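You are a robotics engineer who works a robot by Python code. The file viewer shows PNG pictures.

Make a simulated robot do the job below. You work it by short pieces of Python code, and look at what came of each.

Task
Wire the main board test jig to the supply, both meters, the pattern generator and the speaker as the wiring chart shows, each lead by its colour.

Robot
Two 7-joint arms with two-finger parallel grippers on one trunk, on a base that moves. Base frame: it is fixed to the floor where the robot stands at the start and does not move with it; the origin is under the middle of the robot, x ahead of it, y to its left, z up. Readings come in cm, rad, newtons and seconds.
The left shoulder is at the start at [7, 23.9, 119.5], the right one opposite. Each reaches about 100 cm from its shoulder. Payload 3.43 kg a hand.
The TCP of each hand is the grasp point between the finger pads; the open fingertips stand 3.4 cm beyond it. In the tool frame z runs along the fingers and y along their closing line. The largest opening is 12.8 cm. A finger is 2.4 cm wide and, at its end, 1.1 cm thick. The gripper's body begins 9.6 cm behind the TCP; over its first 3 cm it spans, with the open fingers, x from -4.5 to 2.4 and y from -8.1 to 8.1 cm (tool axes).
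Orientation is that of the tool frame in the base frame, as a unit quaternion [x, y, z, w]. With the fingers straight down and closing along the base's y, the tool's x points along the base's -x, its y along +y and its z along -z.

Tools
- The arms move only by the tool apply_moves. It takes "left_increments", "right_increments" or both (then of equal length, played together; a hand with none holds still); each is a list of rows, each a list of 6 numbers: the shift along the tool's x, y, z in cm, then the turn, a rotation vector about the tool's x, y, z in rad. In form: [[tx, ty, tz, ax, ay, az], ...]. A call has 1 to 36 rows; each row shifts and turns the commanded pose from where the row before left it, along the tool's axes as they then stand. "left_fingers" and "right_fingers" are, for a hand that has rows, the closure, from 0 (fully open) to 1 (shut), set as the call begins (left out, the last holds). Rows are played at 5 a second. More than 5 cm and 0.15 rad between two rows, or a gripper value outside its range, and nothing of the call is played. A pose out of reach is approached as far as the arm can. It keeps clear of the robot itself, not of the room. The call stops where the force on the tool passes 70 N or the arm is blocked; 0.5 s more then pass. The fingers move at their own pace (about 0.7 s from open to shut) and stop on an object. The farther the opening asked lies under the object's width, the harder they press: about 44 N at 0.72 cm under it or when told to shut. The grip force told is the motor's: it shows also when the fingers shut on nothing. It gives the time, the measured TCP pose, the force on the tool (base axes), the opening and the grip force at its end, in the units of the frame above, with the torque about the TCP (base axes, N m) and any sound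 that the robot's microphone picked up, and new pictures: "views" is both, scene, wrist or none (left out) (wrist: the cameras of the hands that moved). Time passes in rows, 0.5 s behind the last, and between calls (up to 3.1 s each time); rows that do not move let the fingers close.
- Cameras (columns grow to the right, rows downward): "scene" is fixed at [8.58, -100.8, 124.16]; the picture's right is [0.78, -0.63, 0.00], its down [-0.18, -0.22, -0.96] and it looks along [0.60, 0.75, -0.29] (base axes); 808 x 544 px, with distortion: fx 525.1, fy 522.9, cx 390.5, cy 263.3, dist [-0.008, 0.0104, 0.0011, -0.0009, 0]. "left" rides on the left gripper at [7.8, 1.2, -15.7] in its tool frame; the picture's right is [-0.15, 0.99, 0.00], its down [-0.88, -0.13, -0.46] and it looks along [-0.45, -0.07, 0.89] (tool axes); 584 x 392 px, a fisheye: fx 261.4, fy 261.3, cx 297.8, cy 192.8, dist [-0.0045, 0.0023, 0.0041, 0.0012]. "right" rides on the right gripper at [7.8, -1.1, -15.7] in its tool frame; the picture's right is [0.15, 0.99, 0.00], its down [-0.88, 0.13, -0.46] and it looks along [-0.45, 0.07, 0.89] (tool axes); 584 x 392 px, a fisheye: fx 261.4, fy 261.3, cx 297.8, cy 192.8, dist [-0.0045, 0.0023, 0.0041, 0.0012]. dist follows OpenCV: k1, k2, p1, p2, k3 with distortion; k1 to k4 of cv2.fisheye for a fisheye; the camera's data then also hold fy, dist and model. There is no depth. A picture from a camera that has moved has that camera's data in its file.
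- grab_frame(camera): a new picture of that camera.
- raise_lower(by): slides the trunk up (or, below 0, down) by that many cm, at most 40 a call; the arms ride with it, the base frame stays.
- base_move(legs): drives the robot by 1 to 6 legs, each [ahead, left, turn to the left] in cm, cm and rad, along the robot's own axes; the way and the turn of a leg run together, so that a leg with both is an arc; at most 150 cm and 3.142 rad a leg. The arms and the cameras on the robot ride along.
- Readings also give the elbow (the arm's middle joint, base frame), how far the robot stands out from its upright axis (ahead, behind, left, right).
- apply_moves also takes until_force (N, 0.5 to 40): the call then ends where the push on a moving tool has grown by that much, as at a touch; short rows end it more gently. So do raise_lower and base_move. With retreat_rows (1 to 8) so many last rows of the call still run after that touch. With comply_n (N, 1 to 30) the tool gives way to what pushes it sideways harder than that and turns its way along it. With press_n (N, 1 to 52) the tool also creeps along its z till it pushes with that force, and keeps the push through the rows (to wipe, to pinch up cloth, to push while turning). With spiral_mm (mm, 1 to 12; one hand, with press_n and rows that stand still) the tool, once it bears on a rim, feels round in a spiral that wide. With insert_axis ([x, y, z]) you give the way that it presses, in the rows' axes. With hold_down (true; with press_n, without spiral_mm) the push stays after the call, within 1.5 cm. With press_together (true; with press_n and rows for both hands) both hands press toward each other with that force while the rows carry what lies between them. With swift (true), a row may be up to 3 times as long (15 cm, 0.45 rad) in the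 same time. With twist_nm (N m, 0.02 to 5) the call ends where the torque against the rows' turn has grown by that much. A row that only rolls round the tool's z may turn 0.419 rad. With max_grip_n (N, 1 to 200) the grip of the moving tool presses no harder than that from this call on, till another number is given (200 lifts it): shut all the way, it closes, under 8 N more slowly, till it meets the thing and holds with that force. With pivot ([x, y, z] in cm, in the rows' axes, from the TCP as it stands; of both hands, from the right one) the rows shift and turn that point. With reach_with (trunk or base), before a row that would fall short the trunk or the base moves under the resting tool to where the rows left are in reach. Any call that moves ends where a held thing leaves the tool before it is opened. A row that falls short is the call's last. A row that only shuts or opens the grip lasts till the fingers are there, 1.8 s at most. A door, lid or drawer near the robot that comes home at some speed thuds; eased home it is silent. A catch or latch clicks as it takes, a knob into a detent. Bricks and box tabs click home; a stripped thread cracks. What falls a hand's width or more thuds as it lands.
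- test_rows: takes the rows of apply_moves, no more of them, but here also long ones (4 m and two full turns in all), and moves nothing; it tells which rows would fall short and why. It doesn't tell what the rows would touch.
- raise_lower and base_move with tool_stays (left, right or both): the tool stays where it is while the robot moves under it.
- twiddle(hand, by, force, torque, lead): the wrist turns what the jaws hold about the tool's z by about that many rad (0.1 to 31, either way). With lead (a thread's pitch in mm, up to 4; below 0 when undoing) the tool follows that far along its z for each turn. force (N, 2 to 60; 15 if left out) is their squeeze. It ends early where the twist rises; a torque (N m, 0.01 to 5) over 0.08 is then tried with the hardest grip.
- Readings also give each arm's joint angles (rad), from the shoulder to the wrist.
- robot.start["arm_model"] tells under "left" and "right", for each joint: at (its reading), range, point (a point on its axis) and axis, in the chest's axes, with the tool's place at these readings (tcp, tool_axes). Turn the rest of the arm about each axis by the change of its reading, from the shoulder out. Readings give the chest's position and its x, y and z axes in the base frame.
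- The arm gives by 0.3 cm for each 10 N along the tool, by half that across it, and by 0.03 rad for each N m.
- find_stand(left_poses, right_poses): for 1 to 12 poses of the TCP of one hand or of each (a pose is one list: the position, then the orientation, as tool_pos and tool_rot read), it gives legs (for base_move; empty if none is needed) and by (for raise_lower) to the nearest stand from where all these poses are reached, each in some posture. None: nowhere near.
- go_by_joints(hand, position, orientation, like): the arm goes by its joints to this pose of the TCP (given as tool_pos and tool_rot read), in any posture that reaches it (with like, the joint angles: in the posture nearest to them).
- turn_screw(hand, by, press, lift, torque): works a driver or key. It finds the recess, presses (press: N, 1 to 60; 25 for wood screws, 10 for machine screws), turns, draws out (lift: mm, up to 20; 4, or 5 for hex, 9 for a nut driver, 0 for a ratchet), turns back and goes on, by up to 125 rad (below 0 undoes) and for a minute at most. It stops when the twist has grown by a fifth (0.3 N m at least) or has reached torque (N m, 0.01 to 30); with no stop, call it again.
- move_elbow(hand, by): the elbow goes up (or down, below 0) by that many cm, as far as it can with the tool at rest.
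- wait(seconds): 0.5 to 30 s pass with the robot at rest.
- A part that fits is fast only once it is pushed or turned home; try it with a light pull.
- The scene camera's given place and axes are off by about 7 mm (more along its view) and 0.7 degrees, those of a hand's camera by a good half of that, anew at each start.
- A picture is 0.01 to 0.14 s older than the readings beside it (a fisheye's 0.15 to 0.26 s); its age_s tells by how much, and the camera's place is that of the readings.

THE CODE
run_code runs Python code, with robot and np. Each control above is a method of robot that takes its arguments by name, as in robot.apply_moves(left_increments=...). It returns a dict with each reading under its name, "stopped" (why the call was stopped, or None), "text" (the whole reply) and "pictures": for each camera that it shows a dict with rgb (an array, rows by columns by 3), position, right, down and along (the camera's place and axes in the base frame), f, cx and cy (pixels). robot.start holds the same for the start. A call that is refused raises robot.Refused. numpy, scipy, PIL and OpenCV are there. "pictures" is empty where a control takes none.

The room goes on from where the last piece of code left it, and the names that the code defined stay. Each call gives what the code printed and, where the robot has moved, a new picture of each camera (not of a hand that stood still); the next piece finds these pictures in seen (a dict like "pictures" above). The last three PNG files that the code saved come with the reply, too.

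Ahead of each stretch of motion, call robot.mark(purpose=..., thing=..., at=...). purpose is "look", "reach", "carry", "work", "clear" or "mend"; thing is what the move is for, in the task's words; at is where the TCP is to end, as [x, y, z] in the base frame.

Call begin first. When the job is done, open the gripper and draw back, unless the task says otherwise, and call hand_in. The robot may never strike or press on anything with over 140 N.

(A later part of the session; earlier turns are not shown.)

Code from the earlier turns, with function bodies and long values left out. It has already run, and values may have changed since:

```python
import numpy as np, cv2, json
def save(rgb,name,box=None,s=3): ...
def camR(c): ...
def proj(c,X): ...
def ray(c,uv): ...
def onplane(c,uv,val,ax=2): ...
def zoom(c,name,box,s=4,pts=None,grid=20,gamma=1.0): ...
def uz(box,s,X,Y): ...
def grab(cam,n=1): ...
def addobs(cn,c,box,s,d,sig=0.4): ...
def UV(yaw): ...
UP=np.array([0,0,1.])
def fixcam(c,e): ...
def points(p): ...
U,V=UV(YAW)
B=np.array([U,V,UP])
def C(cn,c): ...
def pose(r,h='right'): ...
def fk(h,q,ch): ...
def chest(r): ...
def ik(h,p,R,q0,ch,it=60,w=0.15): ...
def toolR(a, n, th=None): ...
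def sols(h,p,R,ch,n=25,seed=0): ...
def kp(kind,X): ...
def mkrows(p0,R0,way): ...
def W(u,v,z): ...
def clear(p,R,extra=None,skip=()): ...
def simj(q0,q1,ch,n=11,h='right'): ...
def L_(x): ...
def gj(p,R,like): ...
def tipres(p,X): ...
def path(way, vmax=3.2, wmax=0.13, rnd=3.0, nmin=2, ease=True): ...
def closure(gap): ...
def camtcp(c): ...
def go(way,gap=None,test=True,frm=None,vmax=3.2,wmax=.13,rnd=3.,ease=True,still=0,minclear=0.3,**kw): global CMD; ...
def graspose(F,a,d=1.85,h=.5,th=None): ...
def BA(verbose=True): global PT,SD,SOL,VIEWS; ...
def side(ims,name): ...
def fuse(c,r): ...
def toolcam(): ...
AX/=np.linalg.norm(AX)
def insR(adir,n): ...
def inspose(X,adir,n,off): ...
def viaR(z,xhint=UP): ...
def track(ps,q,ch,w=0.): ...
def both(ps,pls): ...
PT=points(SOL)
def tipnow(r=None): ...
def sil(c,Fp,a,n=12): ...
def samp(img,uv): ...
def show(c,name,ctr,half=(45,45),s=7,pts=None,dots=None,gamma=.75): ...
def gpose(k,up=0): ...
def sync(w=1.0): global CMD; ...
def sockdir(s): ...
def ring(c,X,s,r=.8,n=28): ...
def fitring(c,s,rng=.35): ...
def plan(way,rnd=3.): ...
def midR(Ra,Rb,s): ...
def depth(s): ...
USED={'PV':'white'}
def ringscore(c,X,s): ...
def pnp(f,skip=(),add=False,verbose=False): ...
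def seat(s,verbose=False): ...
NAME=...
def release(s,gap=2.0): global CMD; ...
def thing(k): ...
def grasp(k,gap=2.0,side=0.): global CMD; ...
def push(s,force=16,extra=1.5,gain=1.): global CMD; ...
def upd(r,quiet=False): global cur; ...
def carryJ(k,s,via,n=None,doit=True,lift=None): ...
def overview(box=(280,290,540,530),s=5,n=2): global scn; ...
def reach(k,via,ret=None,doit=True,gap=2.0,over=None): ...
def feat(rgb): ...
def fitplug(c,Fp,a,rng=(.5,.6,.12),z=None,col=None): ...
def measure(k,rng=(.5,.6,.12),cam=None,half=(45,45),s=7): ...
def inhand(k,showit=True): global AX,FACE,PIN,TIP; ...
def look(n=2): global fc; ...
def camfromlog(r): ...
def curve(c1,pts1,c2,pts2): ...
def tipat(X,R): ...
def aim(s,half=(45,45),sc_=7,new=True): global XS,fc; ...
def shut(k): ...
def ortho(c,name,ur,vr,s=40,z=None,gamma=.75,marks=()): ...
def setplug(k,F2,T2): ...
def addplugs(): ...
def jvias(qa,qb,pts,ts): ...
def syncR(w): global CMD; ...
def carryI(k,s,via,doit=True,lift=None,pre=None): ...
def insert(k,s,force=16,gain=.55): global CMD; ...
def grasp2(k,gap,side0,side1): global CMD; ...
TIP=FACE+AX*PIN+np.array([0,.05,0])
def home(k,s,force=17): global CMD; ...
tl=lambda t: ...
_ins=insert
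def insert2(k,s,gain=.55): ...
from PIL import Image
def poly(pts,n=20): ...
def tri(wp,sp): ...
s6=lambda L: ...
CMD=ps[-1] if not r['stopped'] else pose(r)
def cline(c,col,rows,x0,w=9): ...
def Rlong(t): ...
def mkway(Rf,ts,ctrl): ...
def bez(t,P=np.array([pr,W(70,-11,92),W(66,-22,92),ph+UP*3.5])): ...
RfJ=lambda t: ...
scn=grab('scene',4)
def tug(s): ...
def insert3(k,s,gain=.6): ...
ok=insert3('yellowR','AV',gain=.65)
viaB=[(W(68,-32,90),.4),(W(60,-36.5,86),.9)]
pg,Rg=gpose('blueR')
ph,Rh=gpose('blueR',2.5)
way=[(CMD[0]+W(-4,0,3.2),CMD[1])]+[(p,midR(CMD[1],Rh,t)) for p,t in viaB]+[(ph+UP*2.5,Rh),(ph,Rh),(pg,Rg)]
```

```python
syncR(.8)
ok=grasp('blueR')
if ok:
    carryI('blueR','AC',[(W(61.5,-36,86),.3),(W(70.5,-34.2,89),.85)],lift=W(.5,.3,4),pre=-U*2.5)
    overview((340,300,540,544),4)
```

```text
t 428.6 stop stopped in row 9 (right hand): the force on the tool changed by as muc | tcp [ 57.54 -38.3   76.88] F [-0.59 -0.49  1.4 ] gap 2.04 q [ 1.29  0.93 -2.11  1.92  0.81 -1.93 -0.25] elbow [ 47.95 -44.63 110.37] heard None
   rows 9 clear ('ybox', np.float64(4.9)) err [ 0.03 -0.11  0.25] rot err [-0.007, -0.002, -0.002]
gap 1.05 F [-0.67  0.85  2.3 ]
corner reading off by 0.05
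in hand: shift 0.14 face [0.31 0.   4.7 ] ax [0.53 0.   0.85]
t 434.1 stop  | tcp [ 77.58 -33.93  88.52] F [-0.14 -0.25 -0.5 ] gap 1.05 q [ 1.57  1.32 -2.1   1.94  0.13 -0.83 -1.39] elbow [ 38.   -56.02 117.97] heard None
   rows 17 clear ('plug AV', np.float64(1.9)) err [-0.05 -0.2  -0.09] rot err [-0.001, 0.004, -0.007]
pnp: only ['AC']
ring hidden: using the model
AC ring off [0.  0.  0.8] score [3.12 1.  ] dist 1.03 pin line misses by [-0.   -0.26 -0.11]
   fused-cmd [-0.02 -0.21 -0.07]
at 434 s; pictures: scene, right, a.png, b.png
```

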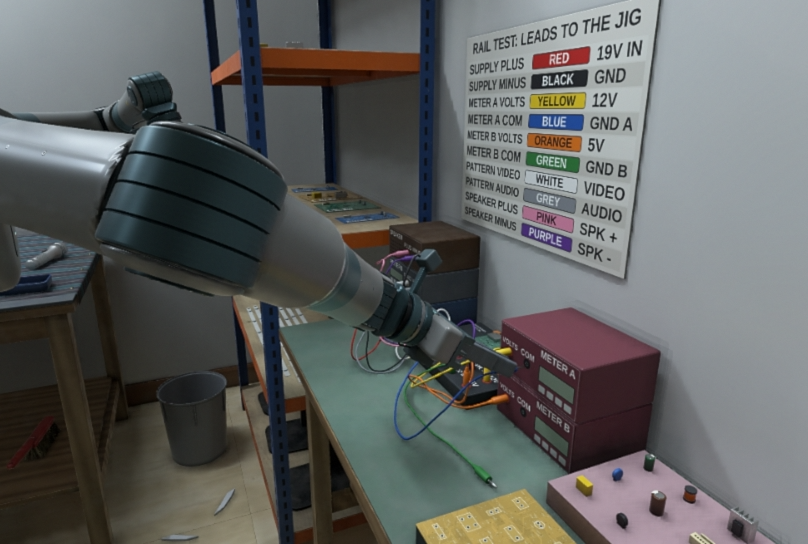

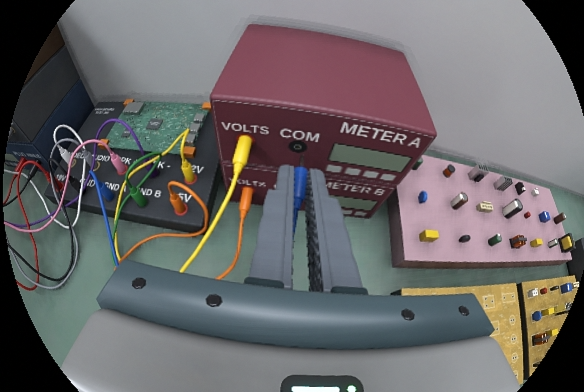

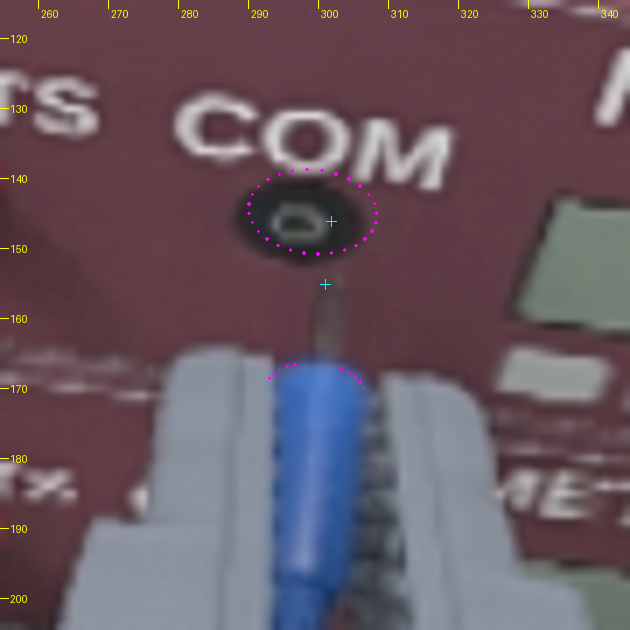

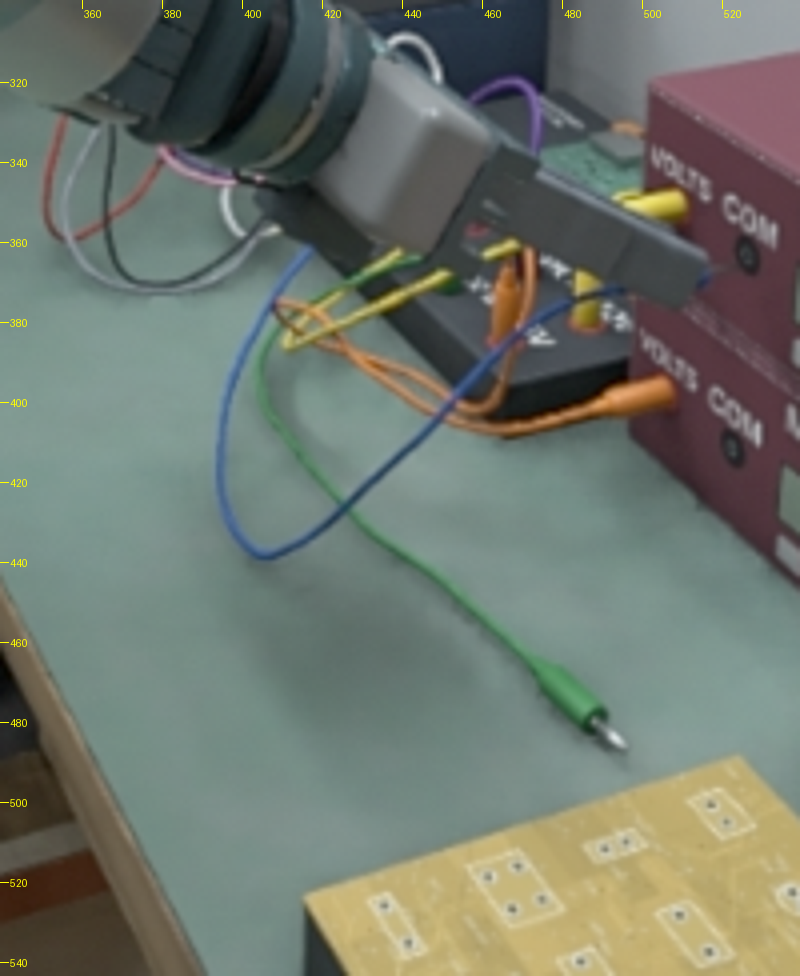

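```python
XS,x=fitring(C('right',fc),'AC',.35);print(x,B@XS)
t_=fc['p']+fc['R']@TIP;a_=fc['R']@AX;d_=((XS-t_)@U)/(a_@U);print(d_,B@(t_+a_*d_-XS))
ok=insert3('blueR','AC',gain=.8);print(ok)
if ok:
    release('AC')
    overview((340,300,540,544),4)
    show(C('right',fc),'a.png',(300,170),half=(35,35),s=8,dots=np.r_[ring(C('right',fc),PT['AC'],'AC')[0],sil(C('right',fc),PT['AC'],U)[0]])
```

```text
[-0.21  0.14  0.81] [ 84.38 -33.59  86.17]
1.0300558763902063 [-0.  -0.4  0.1]
press 4.8 s:  it sank and bears again, or is held from two sides; the com | heard snap went [ 1.16 -0.02  0.11] depth 1.55 of 1.60 F [-4.72 -0.97  0.5 ] gap 1.05
pnp: only []
AC face gap 0.05 [-0.05  0.13 -0.03]
pull: from 4.7 no stop now -6.0 heard None
pnp: only []
AC face gap 0.11 [-0.11  0.12 -0.03]
True
released: gap 2.04 F [-0.08  0.29 -0.1 ] None
at 444 s; pictures: scene, right, b.png, a.png
```

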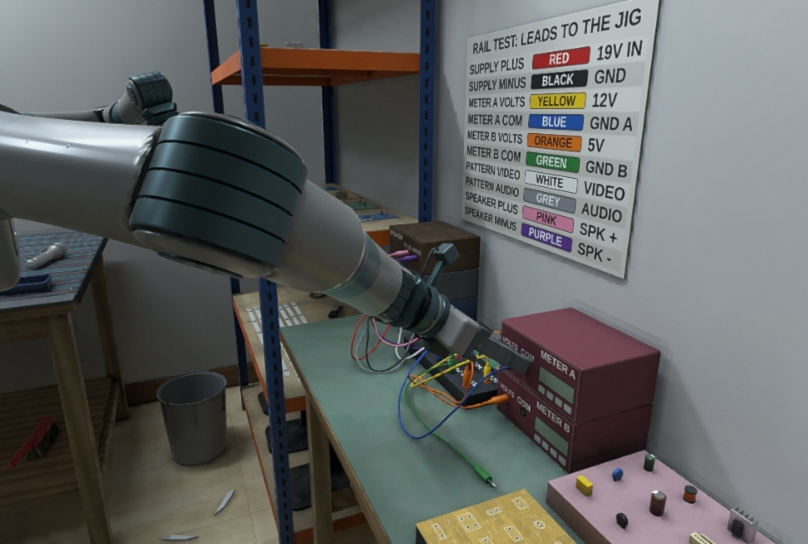

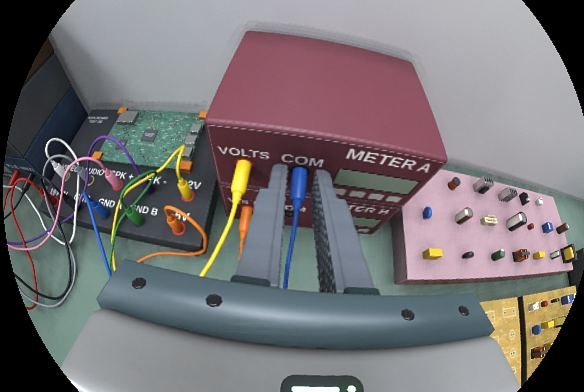

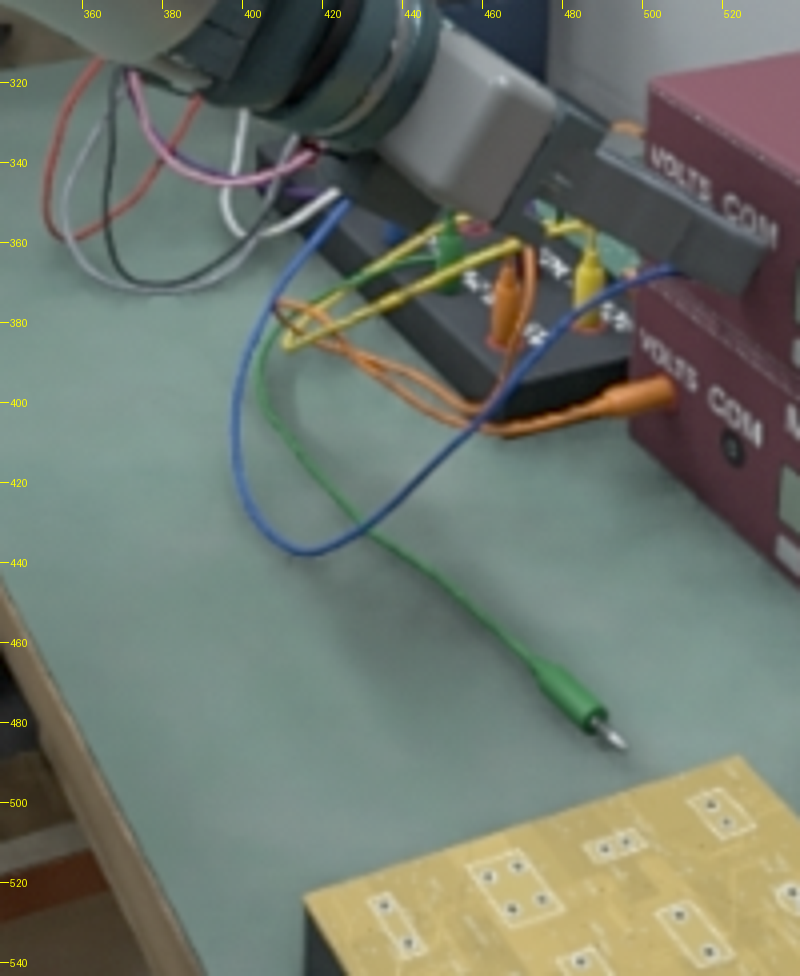

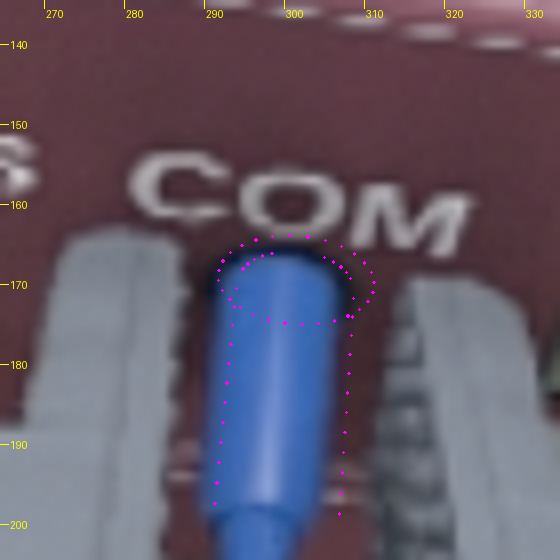

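```python
setplug('greenR',(72.92,-41.9),(72.92-.16*3,-41.9+.987*3))
viaG=[(W(70.5,-36,88.5),.55)]
reach('greenR',via=viaG,ret=W(-4,-.3,2.8),over=W(-1.8,-.3,3.2),doit=False)
reach('greenR',via=viaG,ret=W(-4,-.3,2.8),over=W(-1.8,-.3,3.2),gap=2.2)
overview((340,300,540,544),4)
```

```text
15 ('met', np.float64(-0.8))
[[ 1.61  1.27 -2.12  1.88  0.2  -0.8  -1.43  0.  ]
 [ 1.59  1.24 -2.1   2.07  0.27 -1.32 -1.21  0.  ]
 [ 1.49  1.05 -2.03  1.97  0.51 -1.75 -0.86  0.  ]
 [ 1.34  0.87 -1.92  1.57  0.79 -1.88 -0.63  0.  ]]
every row is in reach
t 447.3 stop  | tcp [ 71.62 -38.07  79.52] F [-0.22  0.04  0.1 ] gap 2.23 q [ 1.31  0.82 -1.92  1.47  0.81 -1.84 -0.63] elbow [ 50.41 -40.69 110.48] heard None
   rows 15 clear ('met', np.float64(1.4)) err [-0.64 -0.21  0.14] rot err [0.0, 0.013, -0.003]
greenR moved by / score [ 0.14 -0.09 -0.06  0.32] face [ 72.96 -41.8   74.62] dir [0.101, -0.995, 0.0]
at 447 s; pictures: scene, right, a.png, b.png
```

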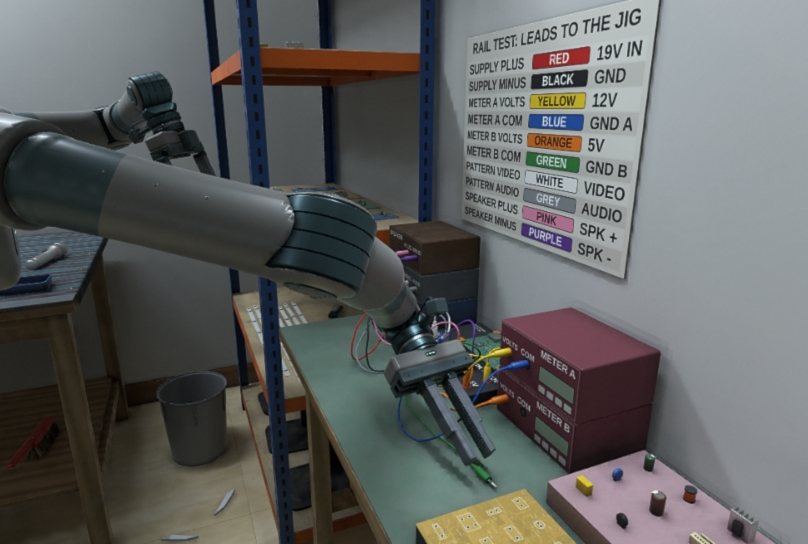

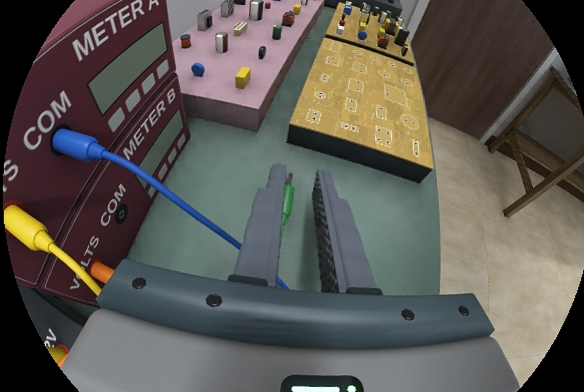

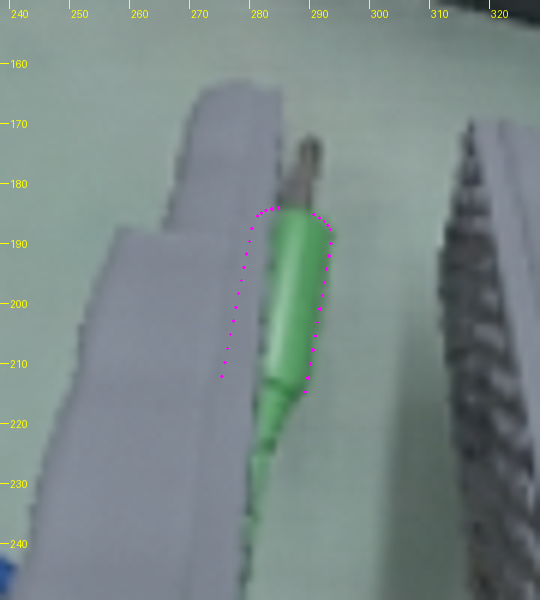

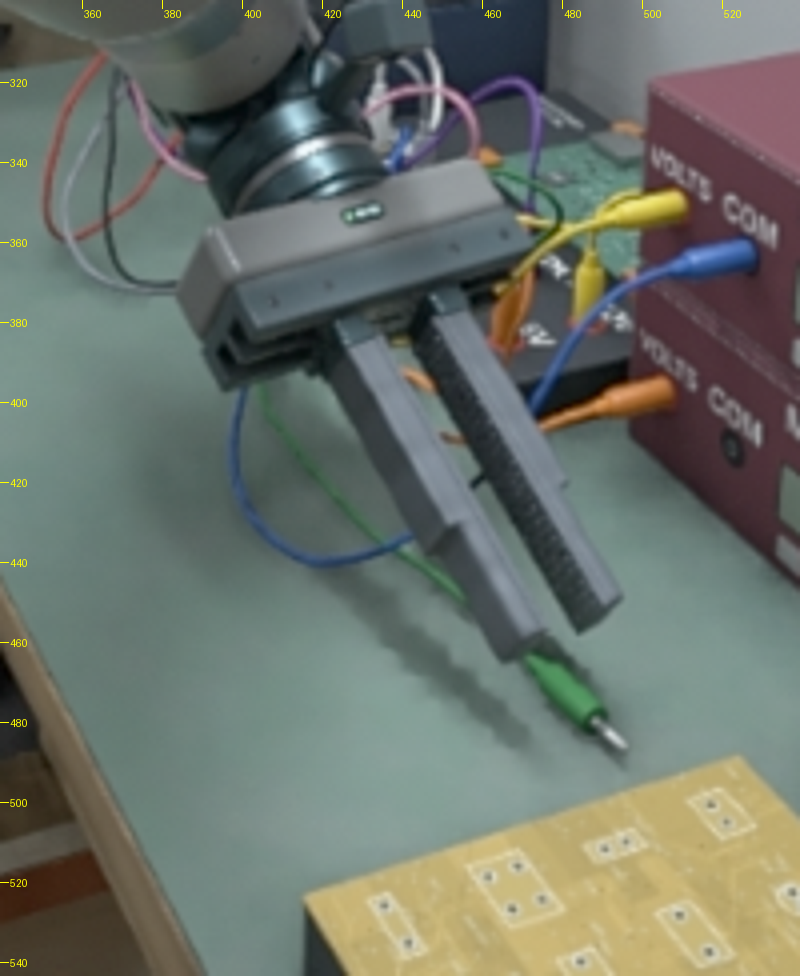

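```python
setplug('greenR',(72.96,-41.83),(72.96-.13*3,-41.83+.991*3))
syncR(.8)
ok=grasp('greenR',gap=2.2,side=.2)
overview((340,300,540,544),4)
if ok: carryI('greenR','BC',[(W(72.3,-36,80.8),.45),(W(73.5,-34.2,80.7),.9)],lift=W(-.2,.3,2.5),pre=-U*2.+UP*.1,doit=False)
```

```text
t 449.9 stop stopped in row 9 (right hand): the force on the tool changed by as muc | tcp [ 72.55 -37.78  76.89] F [-0.02 -1.36  1.1 ] gap 2.23 q [ 1.26  0.77 -1.91  1.37  0.8  -1.8  -0.61] elbow [ 51.13 -39.05 108.54] heard None
   rows 9 clear ('plug AV', np.float64(2.5)) err [-0.08 -0.02  0.26] rot err [-0.007, -0.001, 0.005]
gap 1.02 F [0.29 0.08 1.3 ]
corner reading off by -0.01
in hand: shift 0.1 face [0.32 0.   4.71] ax [0.53 0.   0.85]
15 ('met', np.float64(0.9))
[[ 1.27  0.78 -1.91  1.37  0.81 -1.8  -0.63  0.  ]
 [ 1.35  0.92 -2.02  1.71  0.56 -1.7  -0.73  0.  ]
 [ 1.41  1.07 -2.15  1.91  0.22 -1.42 -0.91  0.  ]
 [ 1.45  1.21 -2.23  1.89 -0.11 -0.93 -1.06  0.  ]]
every row is in reach
at 451 s; pictures: scene, right, a.png, b.png
```

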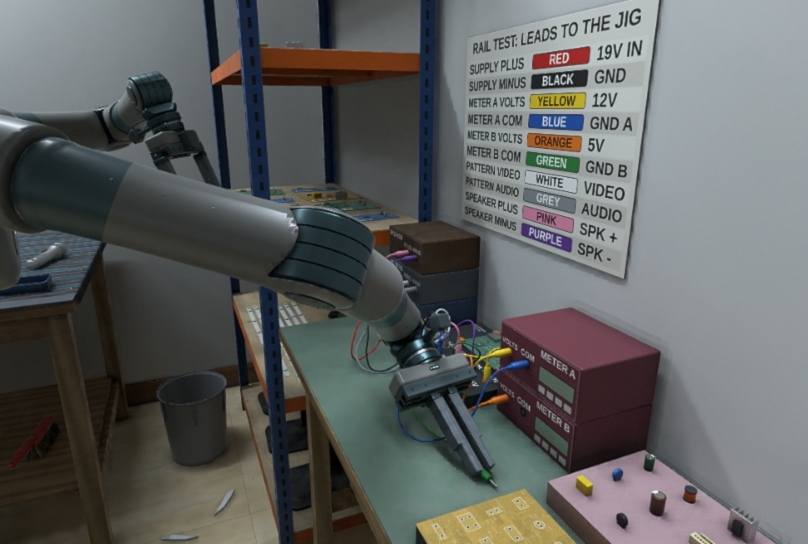

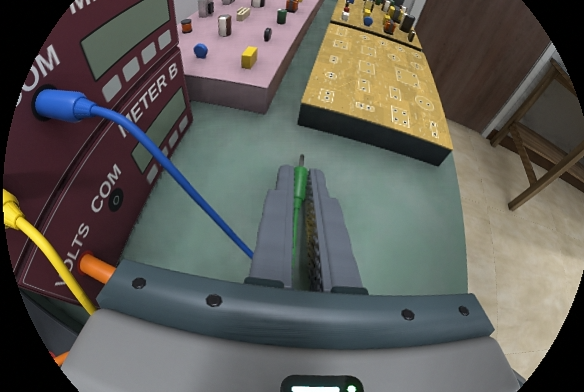

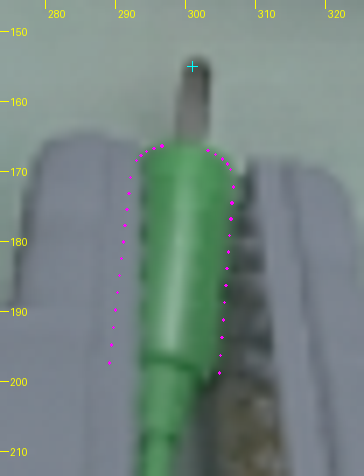

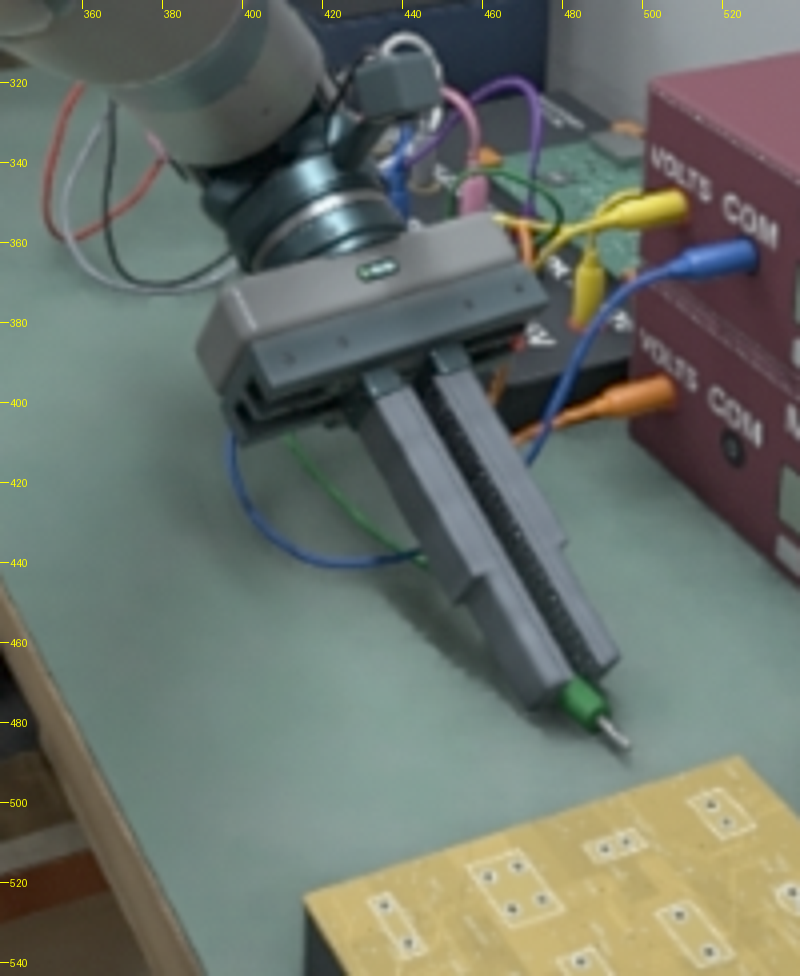

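```python
carryI('greenR','BC',[(W(73.6,-37.3,80.6),.45),(W(75.4,-35.4,80.4),.9)],lift=W(-.1,.2,2.3),pre=-U*1.1)
overview((340,300,540,544),4)
```

```text
t 454.2 stop  | tcp [ 77.44 -33.93  79.92] F [-1.2   0.17 -0.4 ] gap 1.02 q [ 1.39  1.22 -2.13  1.81 -0.12 -0.81 -1.13] elbow [ 40.83 -53.92 114.68] heard None
   rows 15 clear ('plug BV', np.float64(1.9)) err [-0.18 -0.17 -0.17] rot err [-0.0, -0.0, 0.002]
pnp: only []
BC ring off [-0.16 -0.09  0.72] score [2.2 1. ] dist 1.11 pin line misses by [-0.   -0.01  0.07]
   fused-cmd [-0.11 -0.11 -0.09]
at 454 s; pictures: scene, right, a.png, b.png
```

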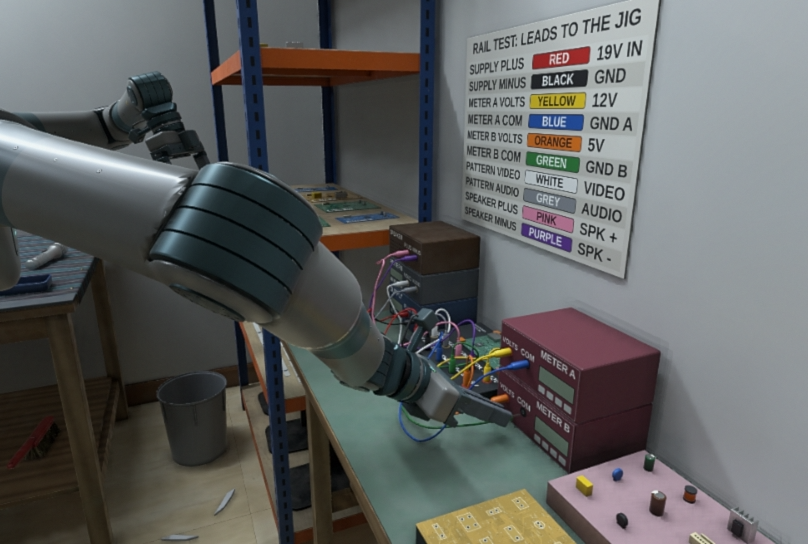

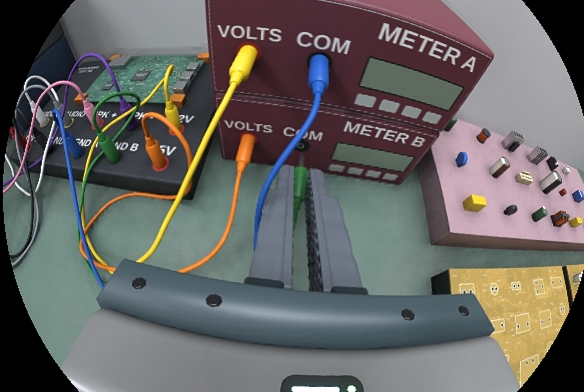

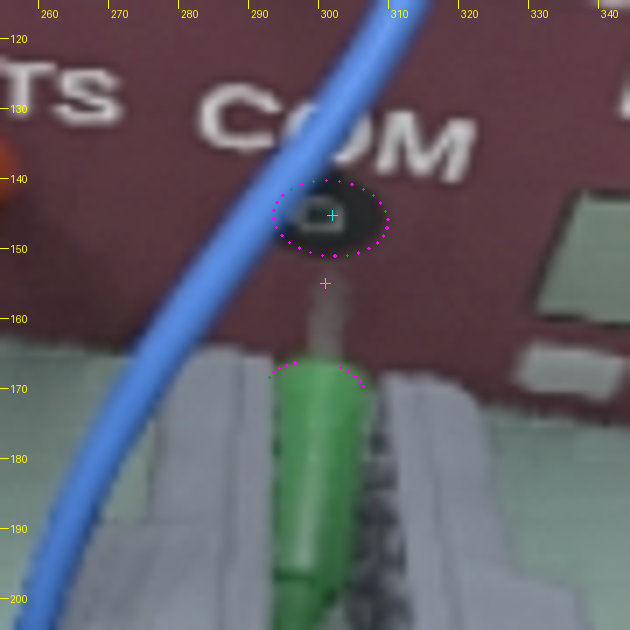

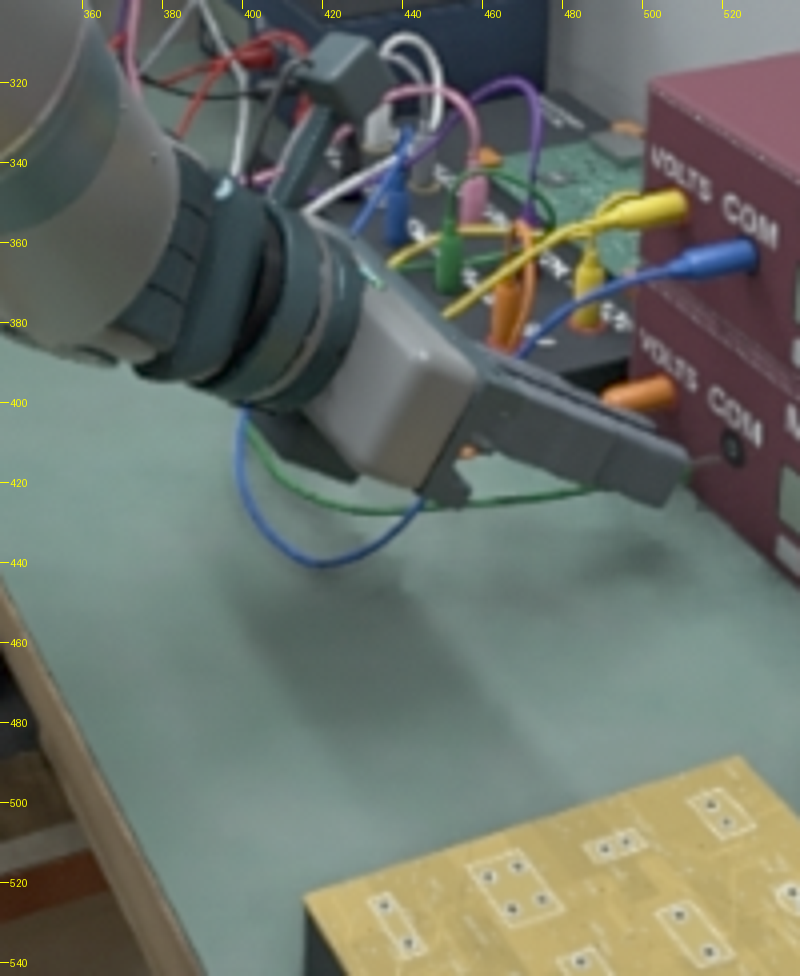

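```python
XS=XS+V*.14
print(proj(C('right',fc),[XS]))
ok=insert3('greenR','BC',gain=.8);print(ok)
if ok:
    release('BC')
    overview((340,300,540,544),4)
    show(C('right',fc),'a.png',(300,170),half=(35,35),s=8,dots=np.r_[ring(C('right',fc),PT['BC'],'BC')[0],sil(C('right',fc),PT['BC'],U)[0]])
```

```text
[[300.18 145.59]]
press 4.4 s:  it sank and bears again, or is held from two sides; the com | heard snap went [ 1.13 -0.    0.06] depth 1.41 of 1.60 F [-2.61 -0.35  1.6 ] gap 1.02
pnp: only []
BC face gap 0.19 [-0.19  0.09 -0.08]
NOT HOME
pull: from 2.6 no stop now -3.8 heard None
pnp: only []
BC face gap 0.15 [-0.15  0.06 -0.04]
True
released: gap 2.07 F [ 0.27  0.5  -0.8 ] None
at 461 s; pictures: scene, right, b.png, a.png
```

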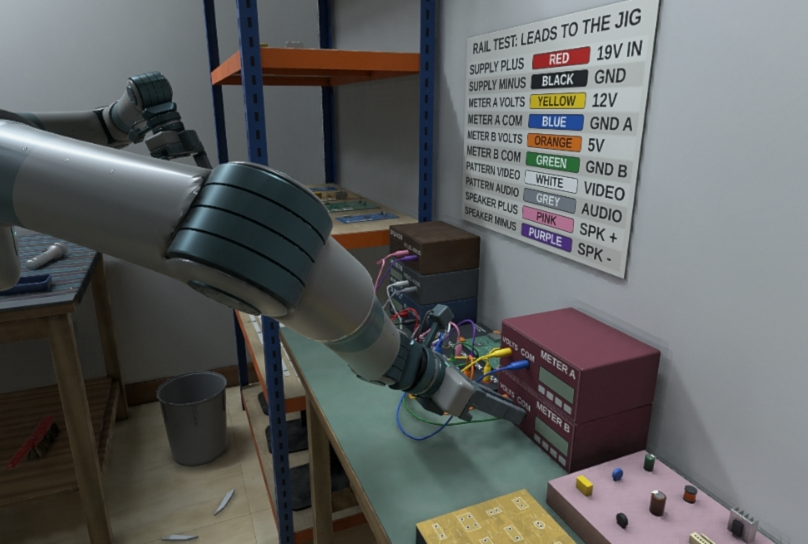

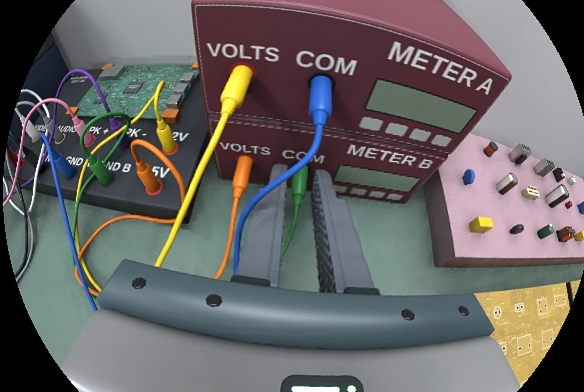

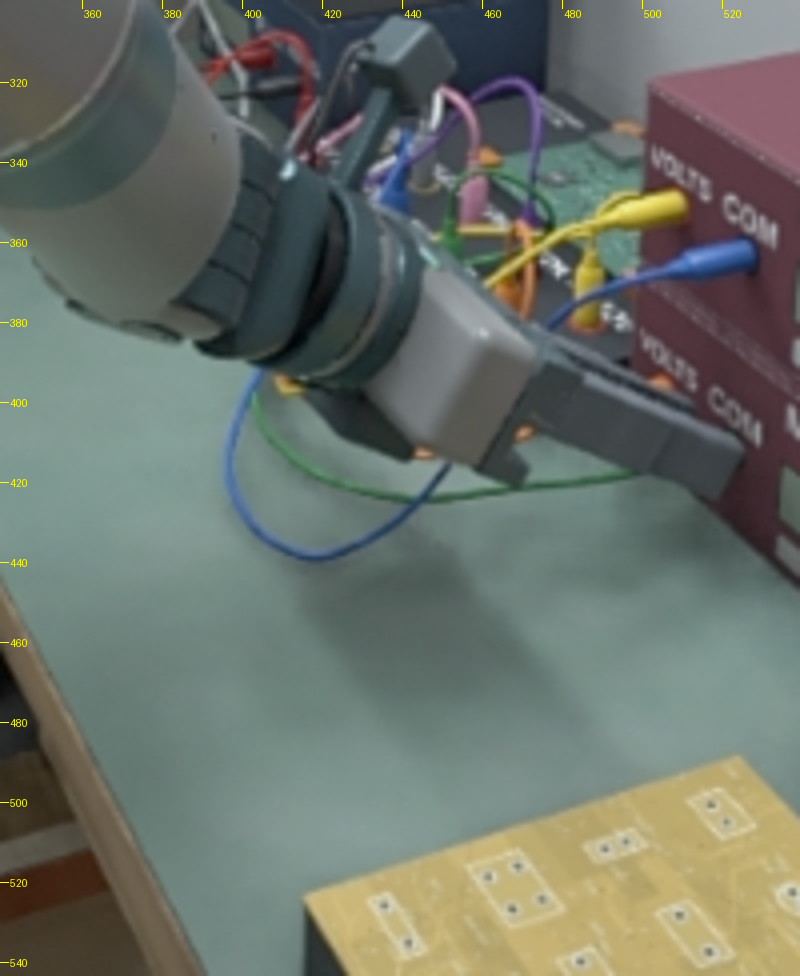

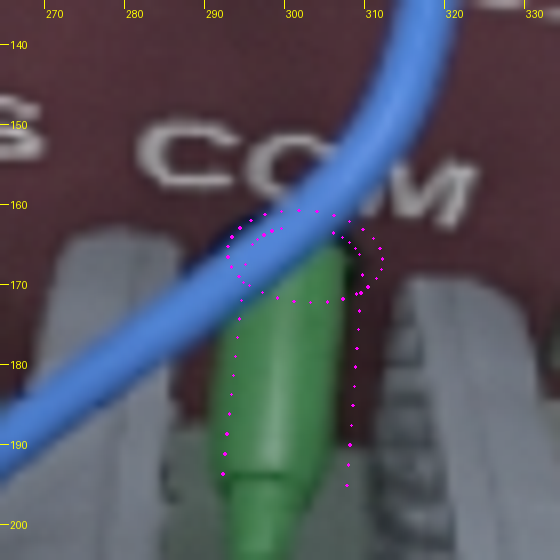

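```python
p0,R0=CMD
pe=W(66,-34,89)
robot.mark(purpose='clear',thing='plug in '+NAME['BC'],at=L_(pe))
r=go([(p0+W(-4,-.4,2.9),R0),(p0+W(-9,-1,6),R0),(pe,R0)],vmax=2.2,rnd=2.)
look(4)
Image.fromarray((255*(fc['rgb']/255.)**.75).astype(np.uint8)).crop((0,0,440,300)).resize((1540,1050),Image.LANCZOS).save('a.png')
overview((370,235,550,450),6,n=4)
```

```text
t 463.9 stop  | tcp [ 65.9  -34.3   89.05] F [-0.81 -0.45  0.4 ] gap 2.07 q [ 1.48  1.51 -2.08  2.27 -0.01 -0.99 -1.38] elbow [ 30.83 -60.19 117.43] heard None
   rows 10 clear ('plug BC', np.float64(1.4)) err [-0.1  -0.3   0.05] rot err [0.003, 0.0, 0.002]
at 464 s; pictures: scene, right, a.png, b.png
```

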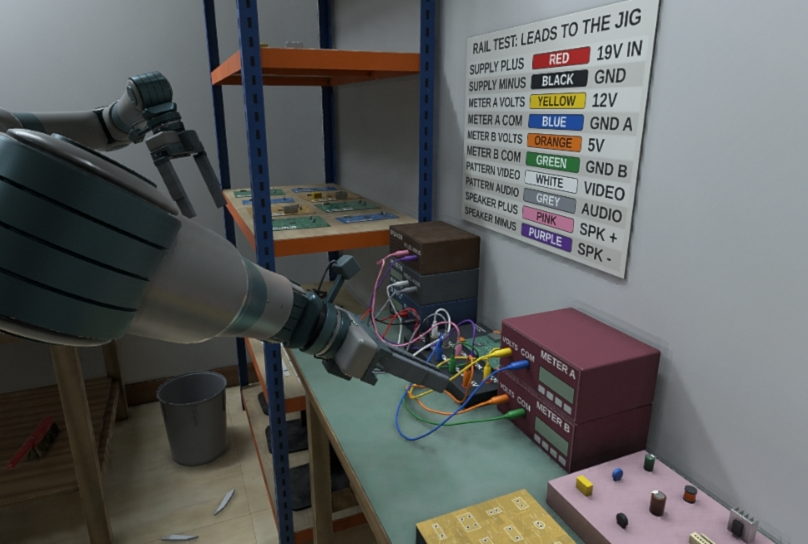

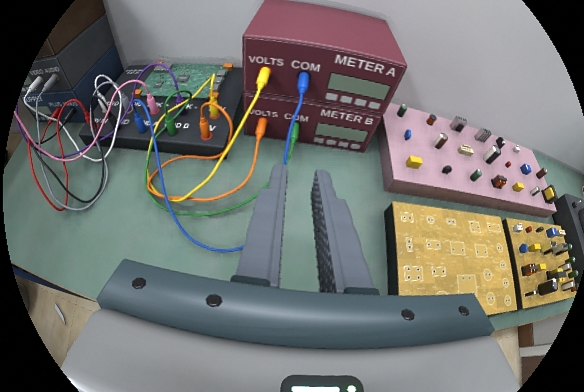

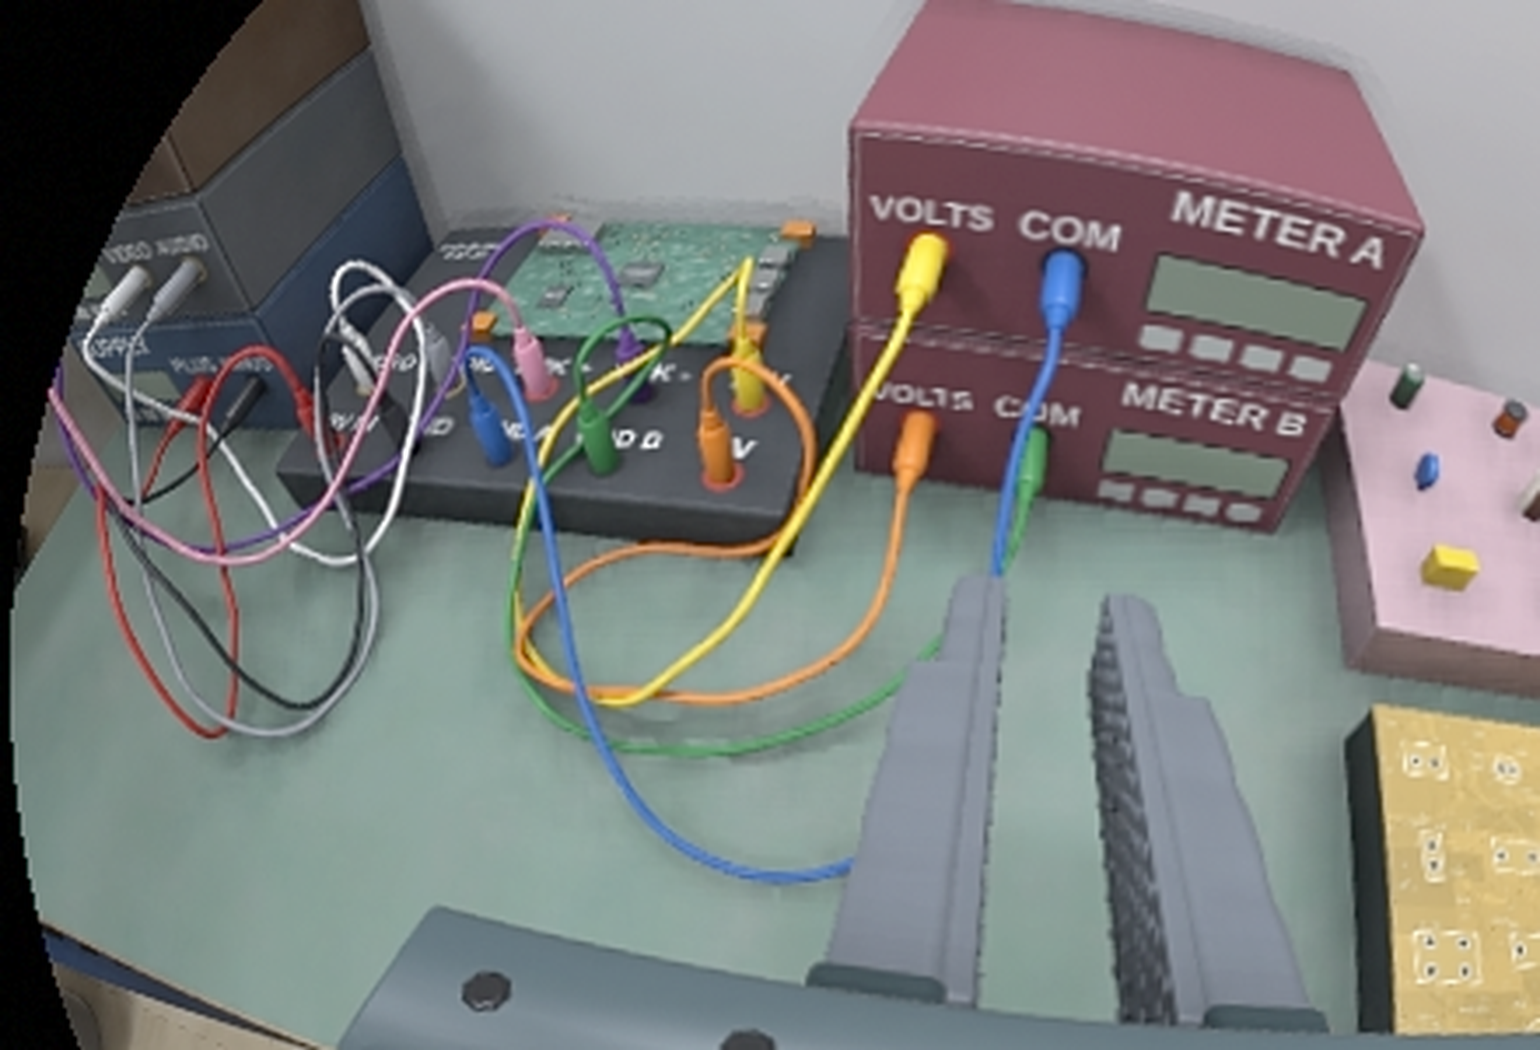

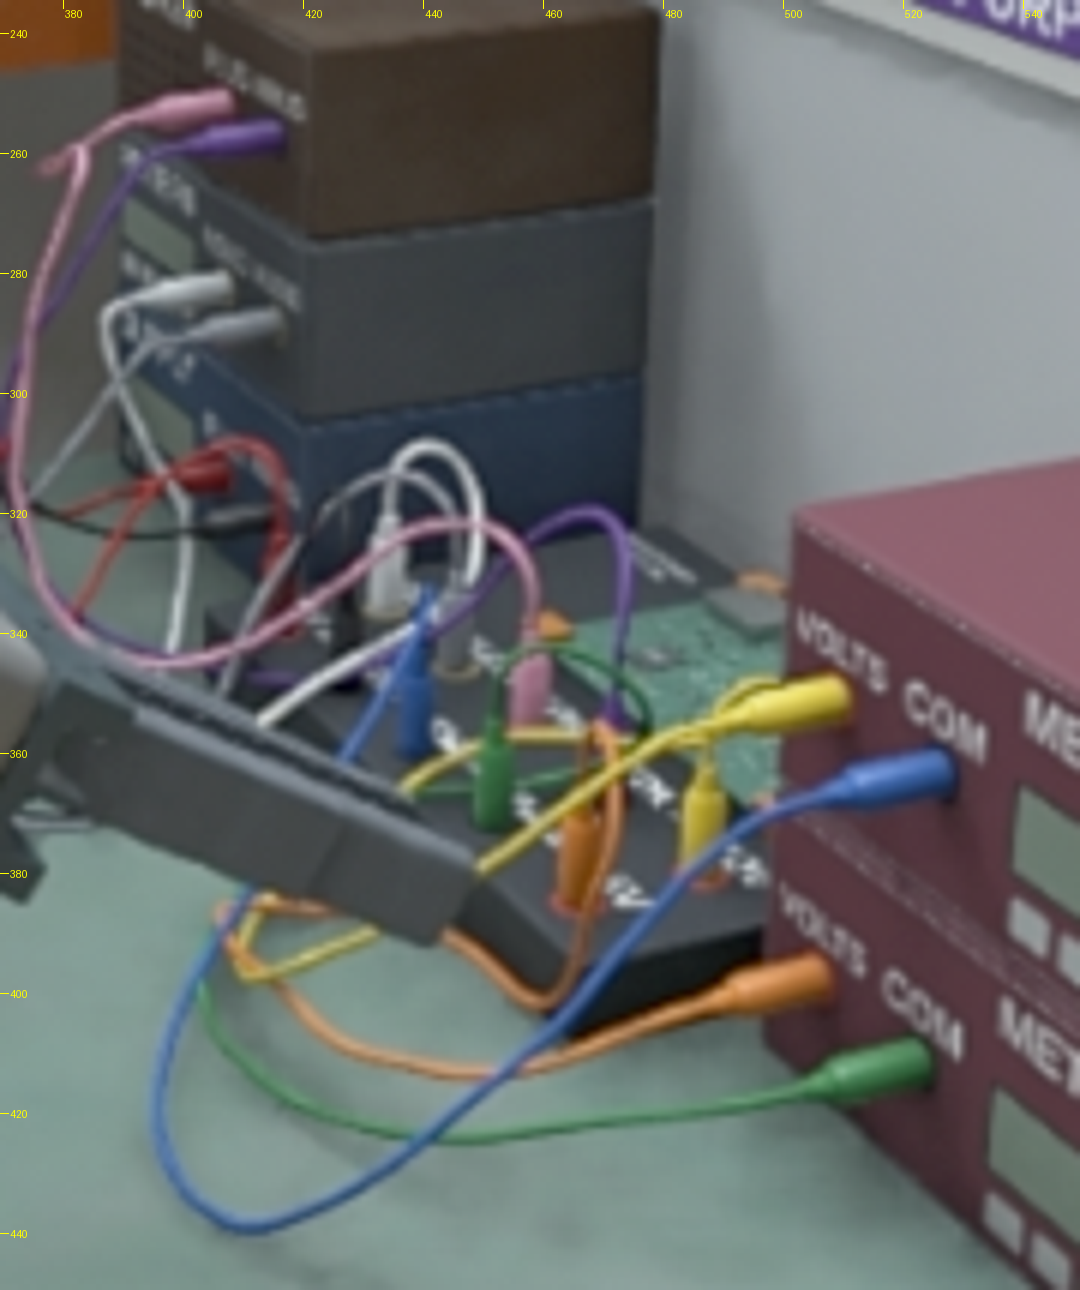

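```python
p0,R0=CMD
Re=viaR(W(.62,.32,-.72),W(.8,.4,.6));pe=W(62,-24,103)
way=[(W(63.5,-32,95),midR(R0,Re,.35)),(pe,Re)]
print(track(path([CMD]+way),cur['right_joint angles'],chest(cur))[::2])
robot.mark(purpose='clear',thing='the wired jig',at=L_(pe))
r=go(way,gap=12.8,rnd=3.)
look(4)
Image.fromarray((255*(fc['rgb']/255.)**.7).astype(np.uint8)).crop((130,10,450,230)).resize((1600,1100),Image.LANCZOS).save('a.png')
overview((345,235,550,450),5,n=4)
s0=robot.start['pictures']['scene']['rgb'].astype(np.uint8)
Image.fromarray(np.vstack([s0,scn['rgb'].astype(np.uint8)])).save('c.png')
```

```text
[[ 1.5   1.51 -2.07  2.27  0.04 -0.98 -1.43  0.  ]
 [ 1.6   1.6  -2.    2.35  0.32 -0.91 -1.74  0.  ]
 [ 1.69  1.6  -1.88  2.39  0.7  -0.92 -2.07  0.  ]
 [ 1.77  1.55 -1.79  2.38  0.99 -0.97 -2.28  0.  ]]
t 466.1 stop  | tcp [ 61.86 -24.09 102.93] F [ 0.61 -0.65  0.5 ] gap 12.74 q [ 1.71  1.55 -1.7   2.39  1.06 -0.99 -2.33] elbow [ 29.57 -60.93 119.92] heard None
   rows 8 clear ('plug AC', np.float64(11.7)) err [-0.14 -0.09 -0.07] rot err [0.002, 0.007, 0.007]
at 466 s; pictures: scene, right, a.png, b.png, c.png
```

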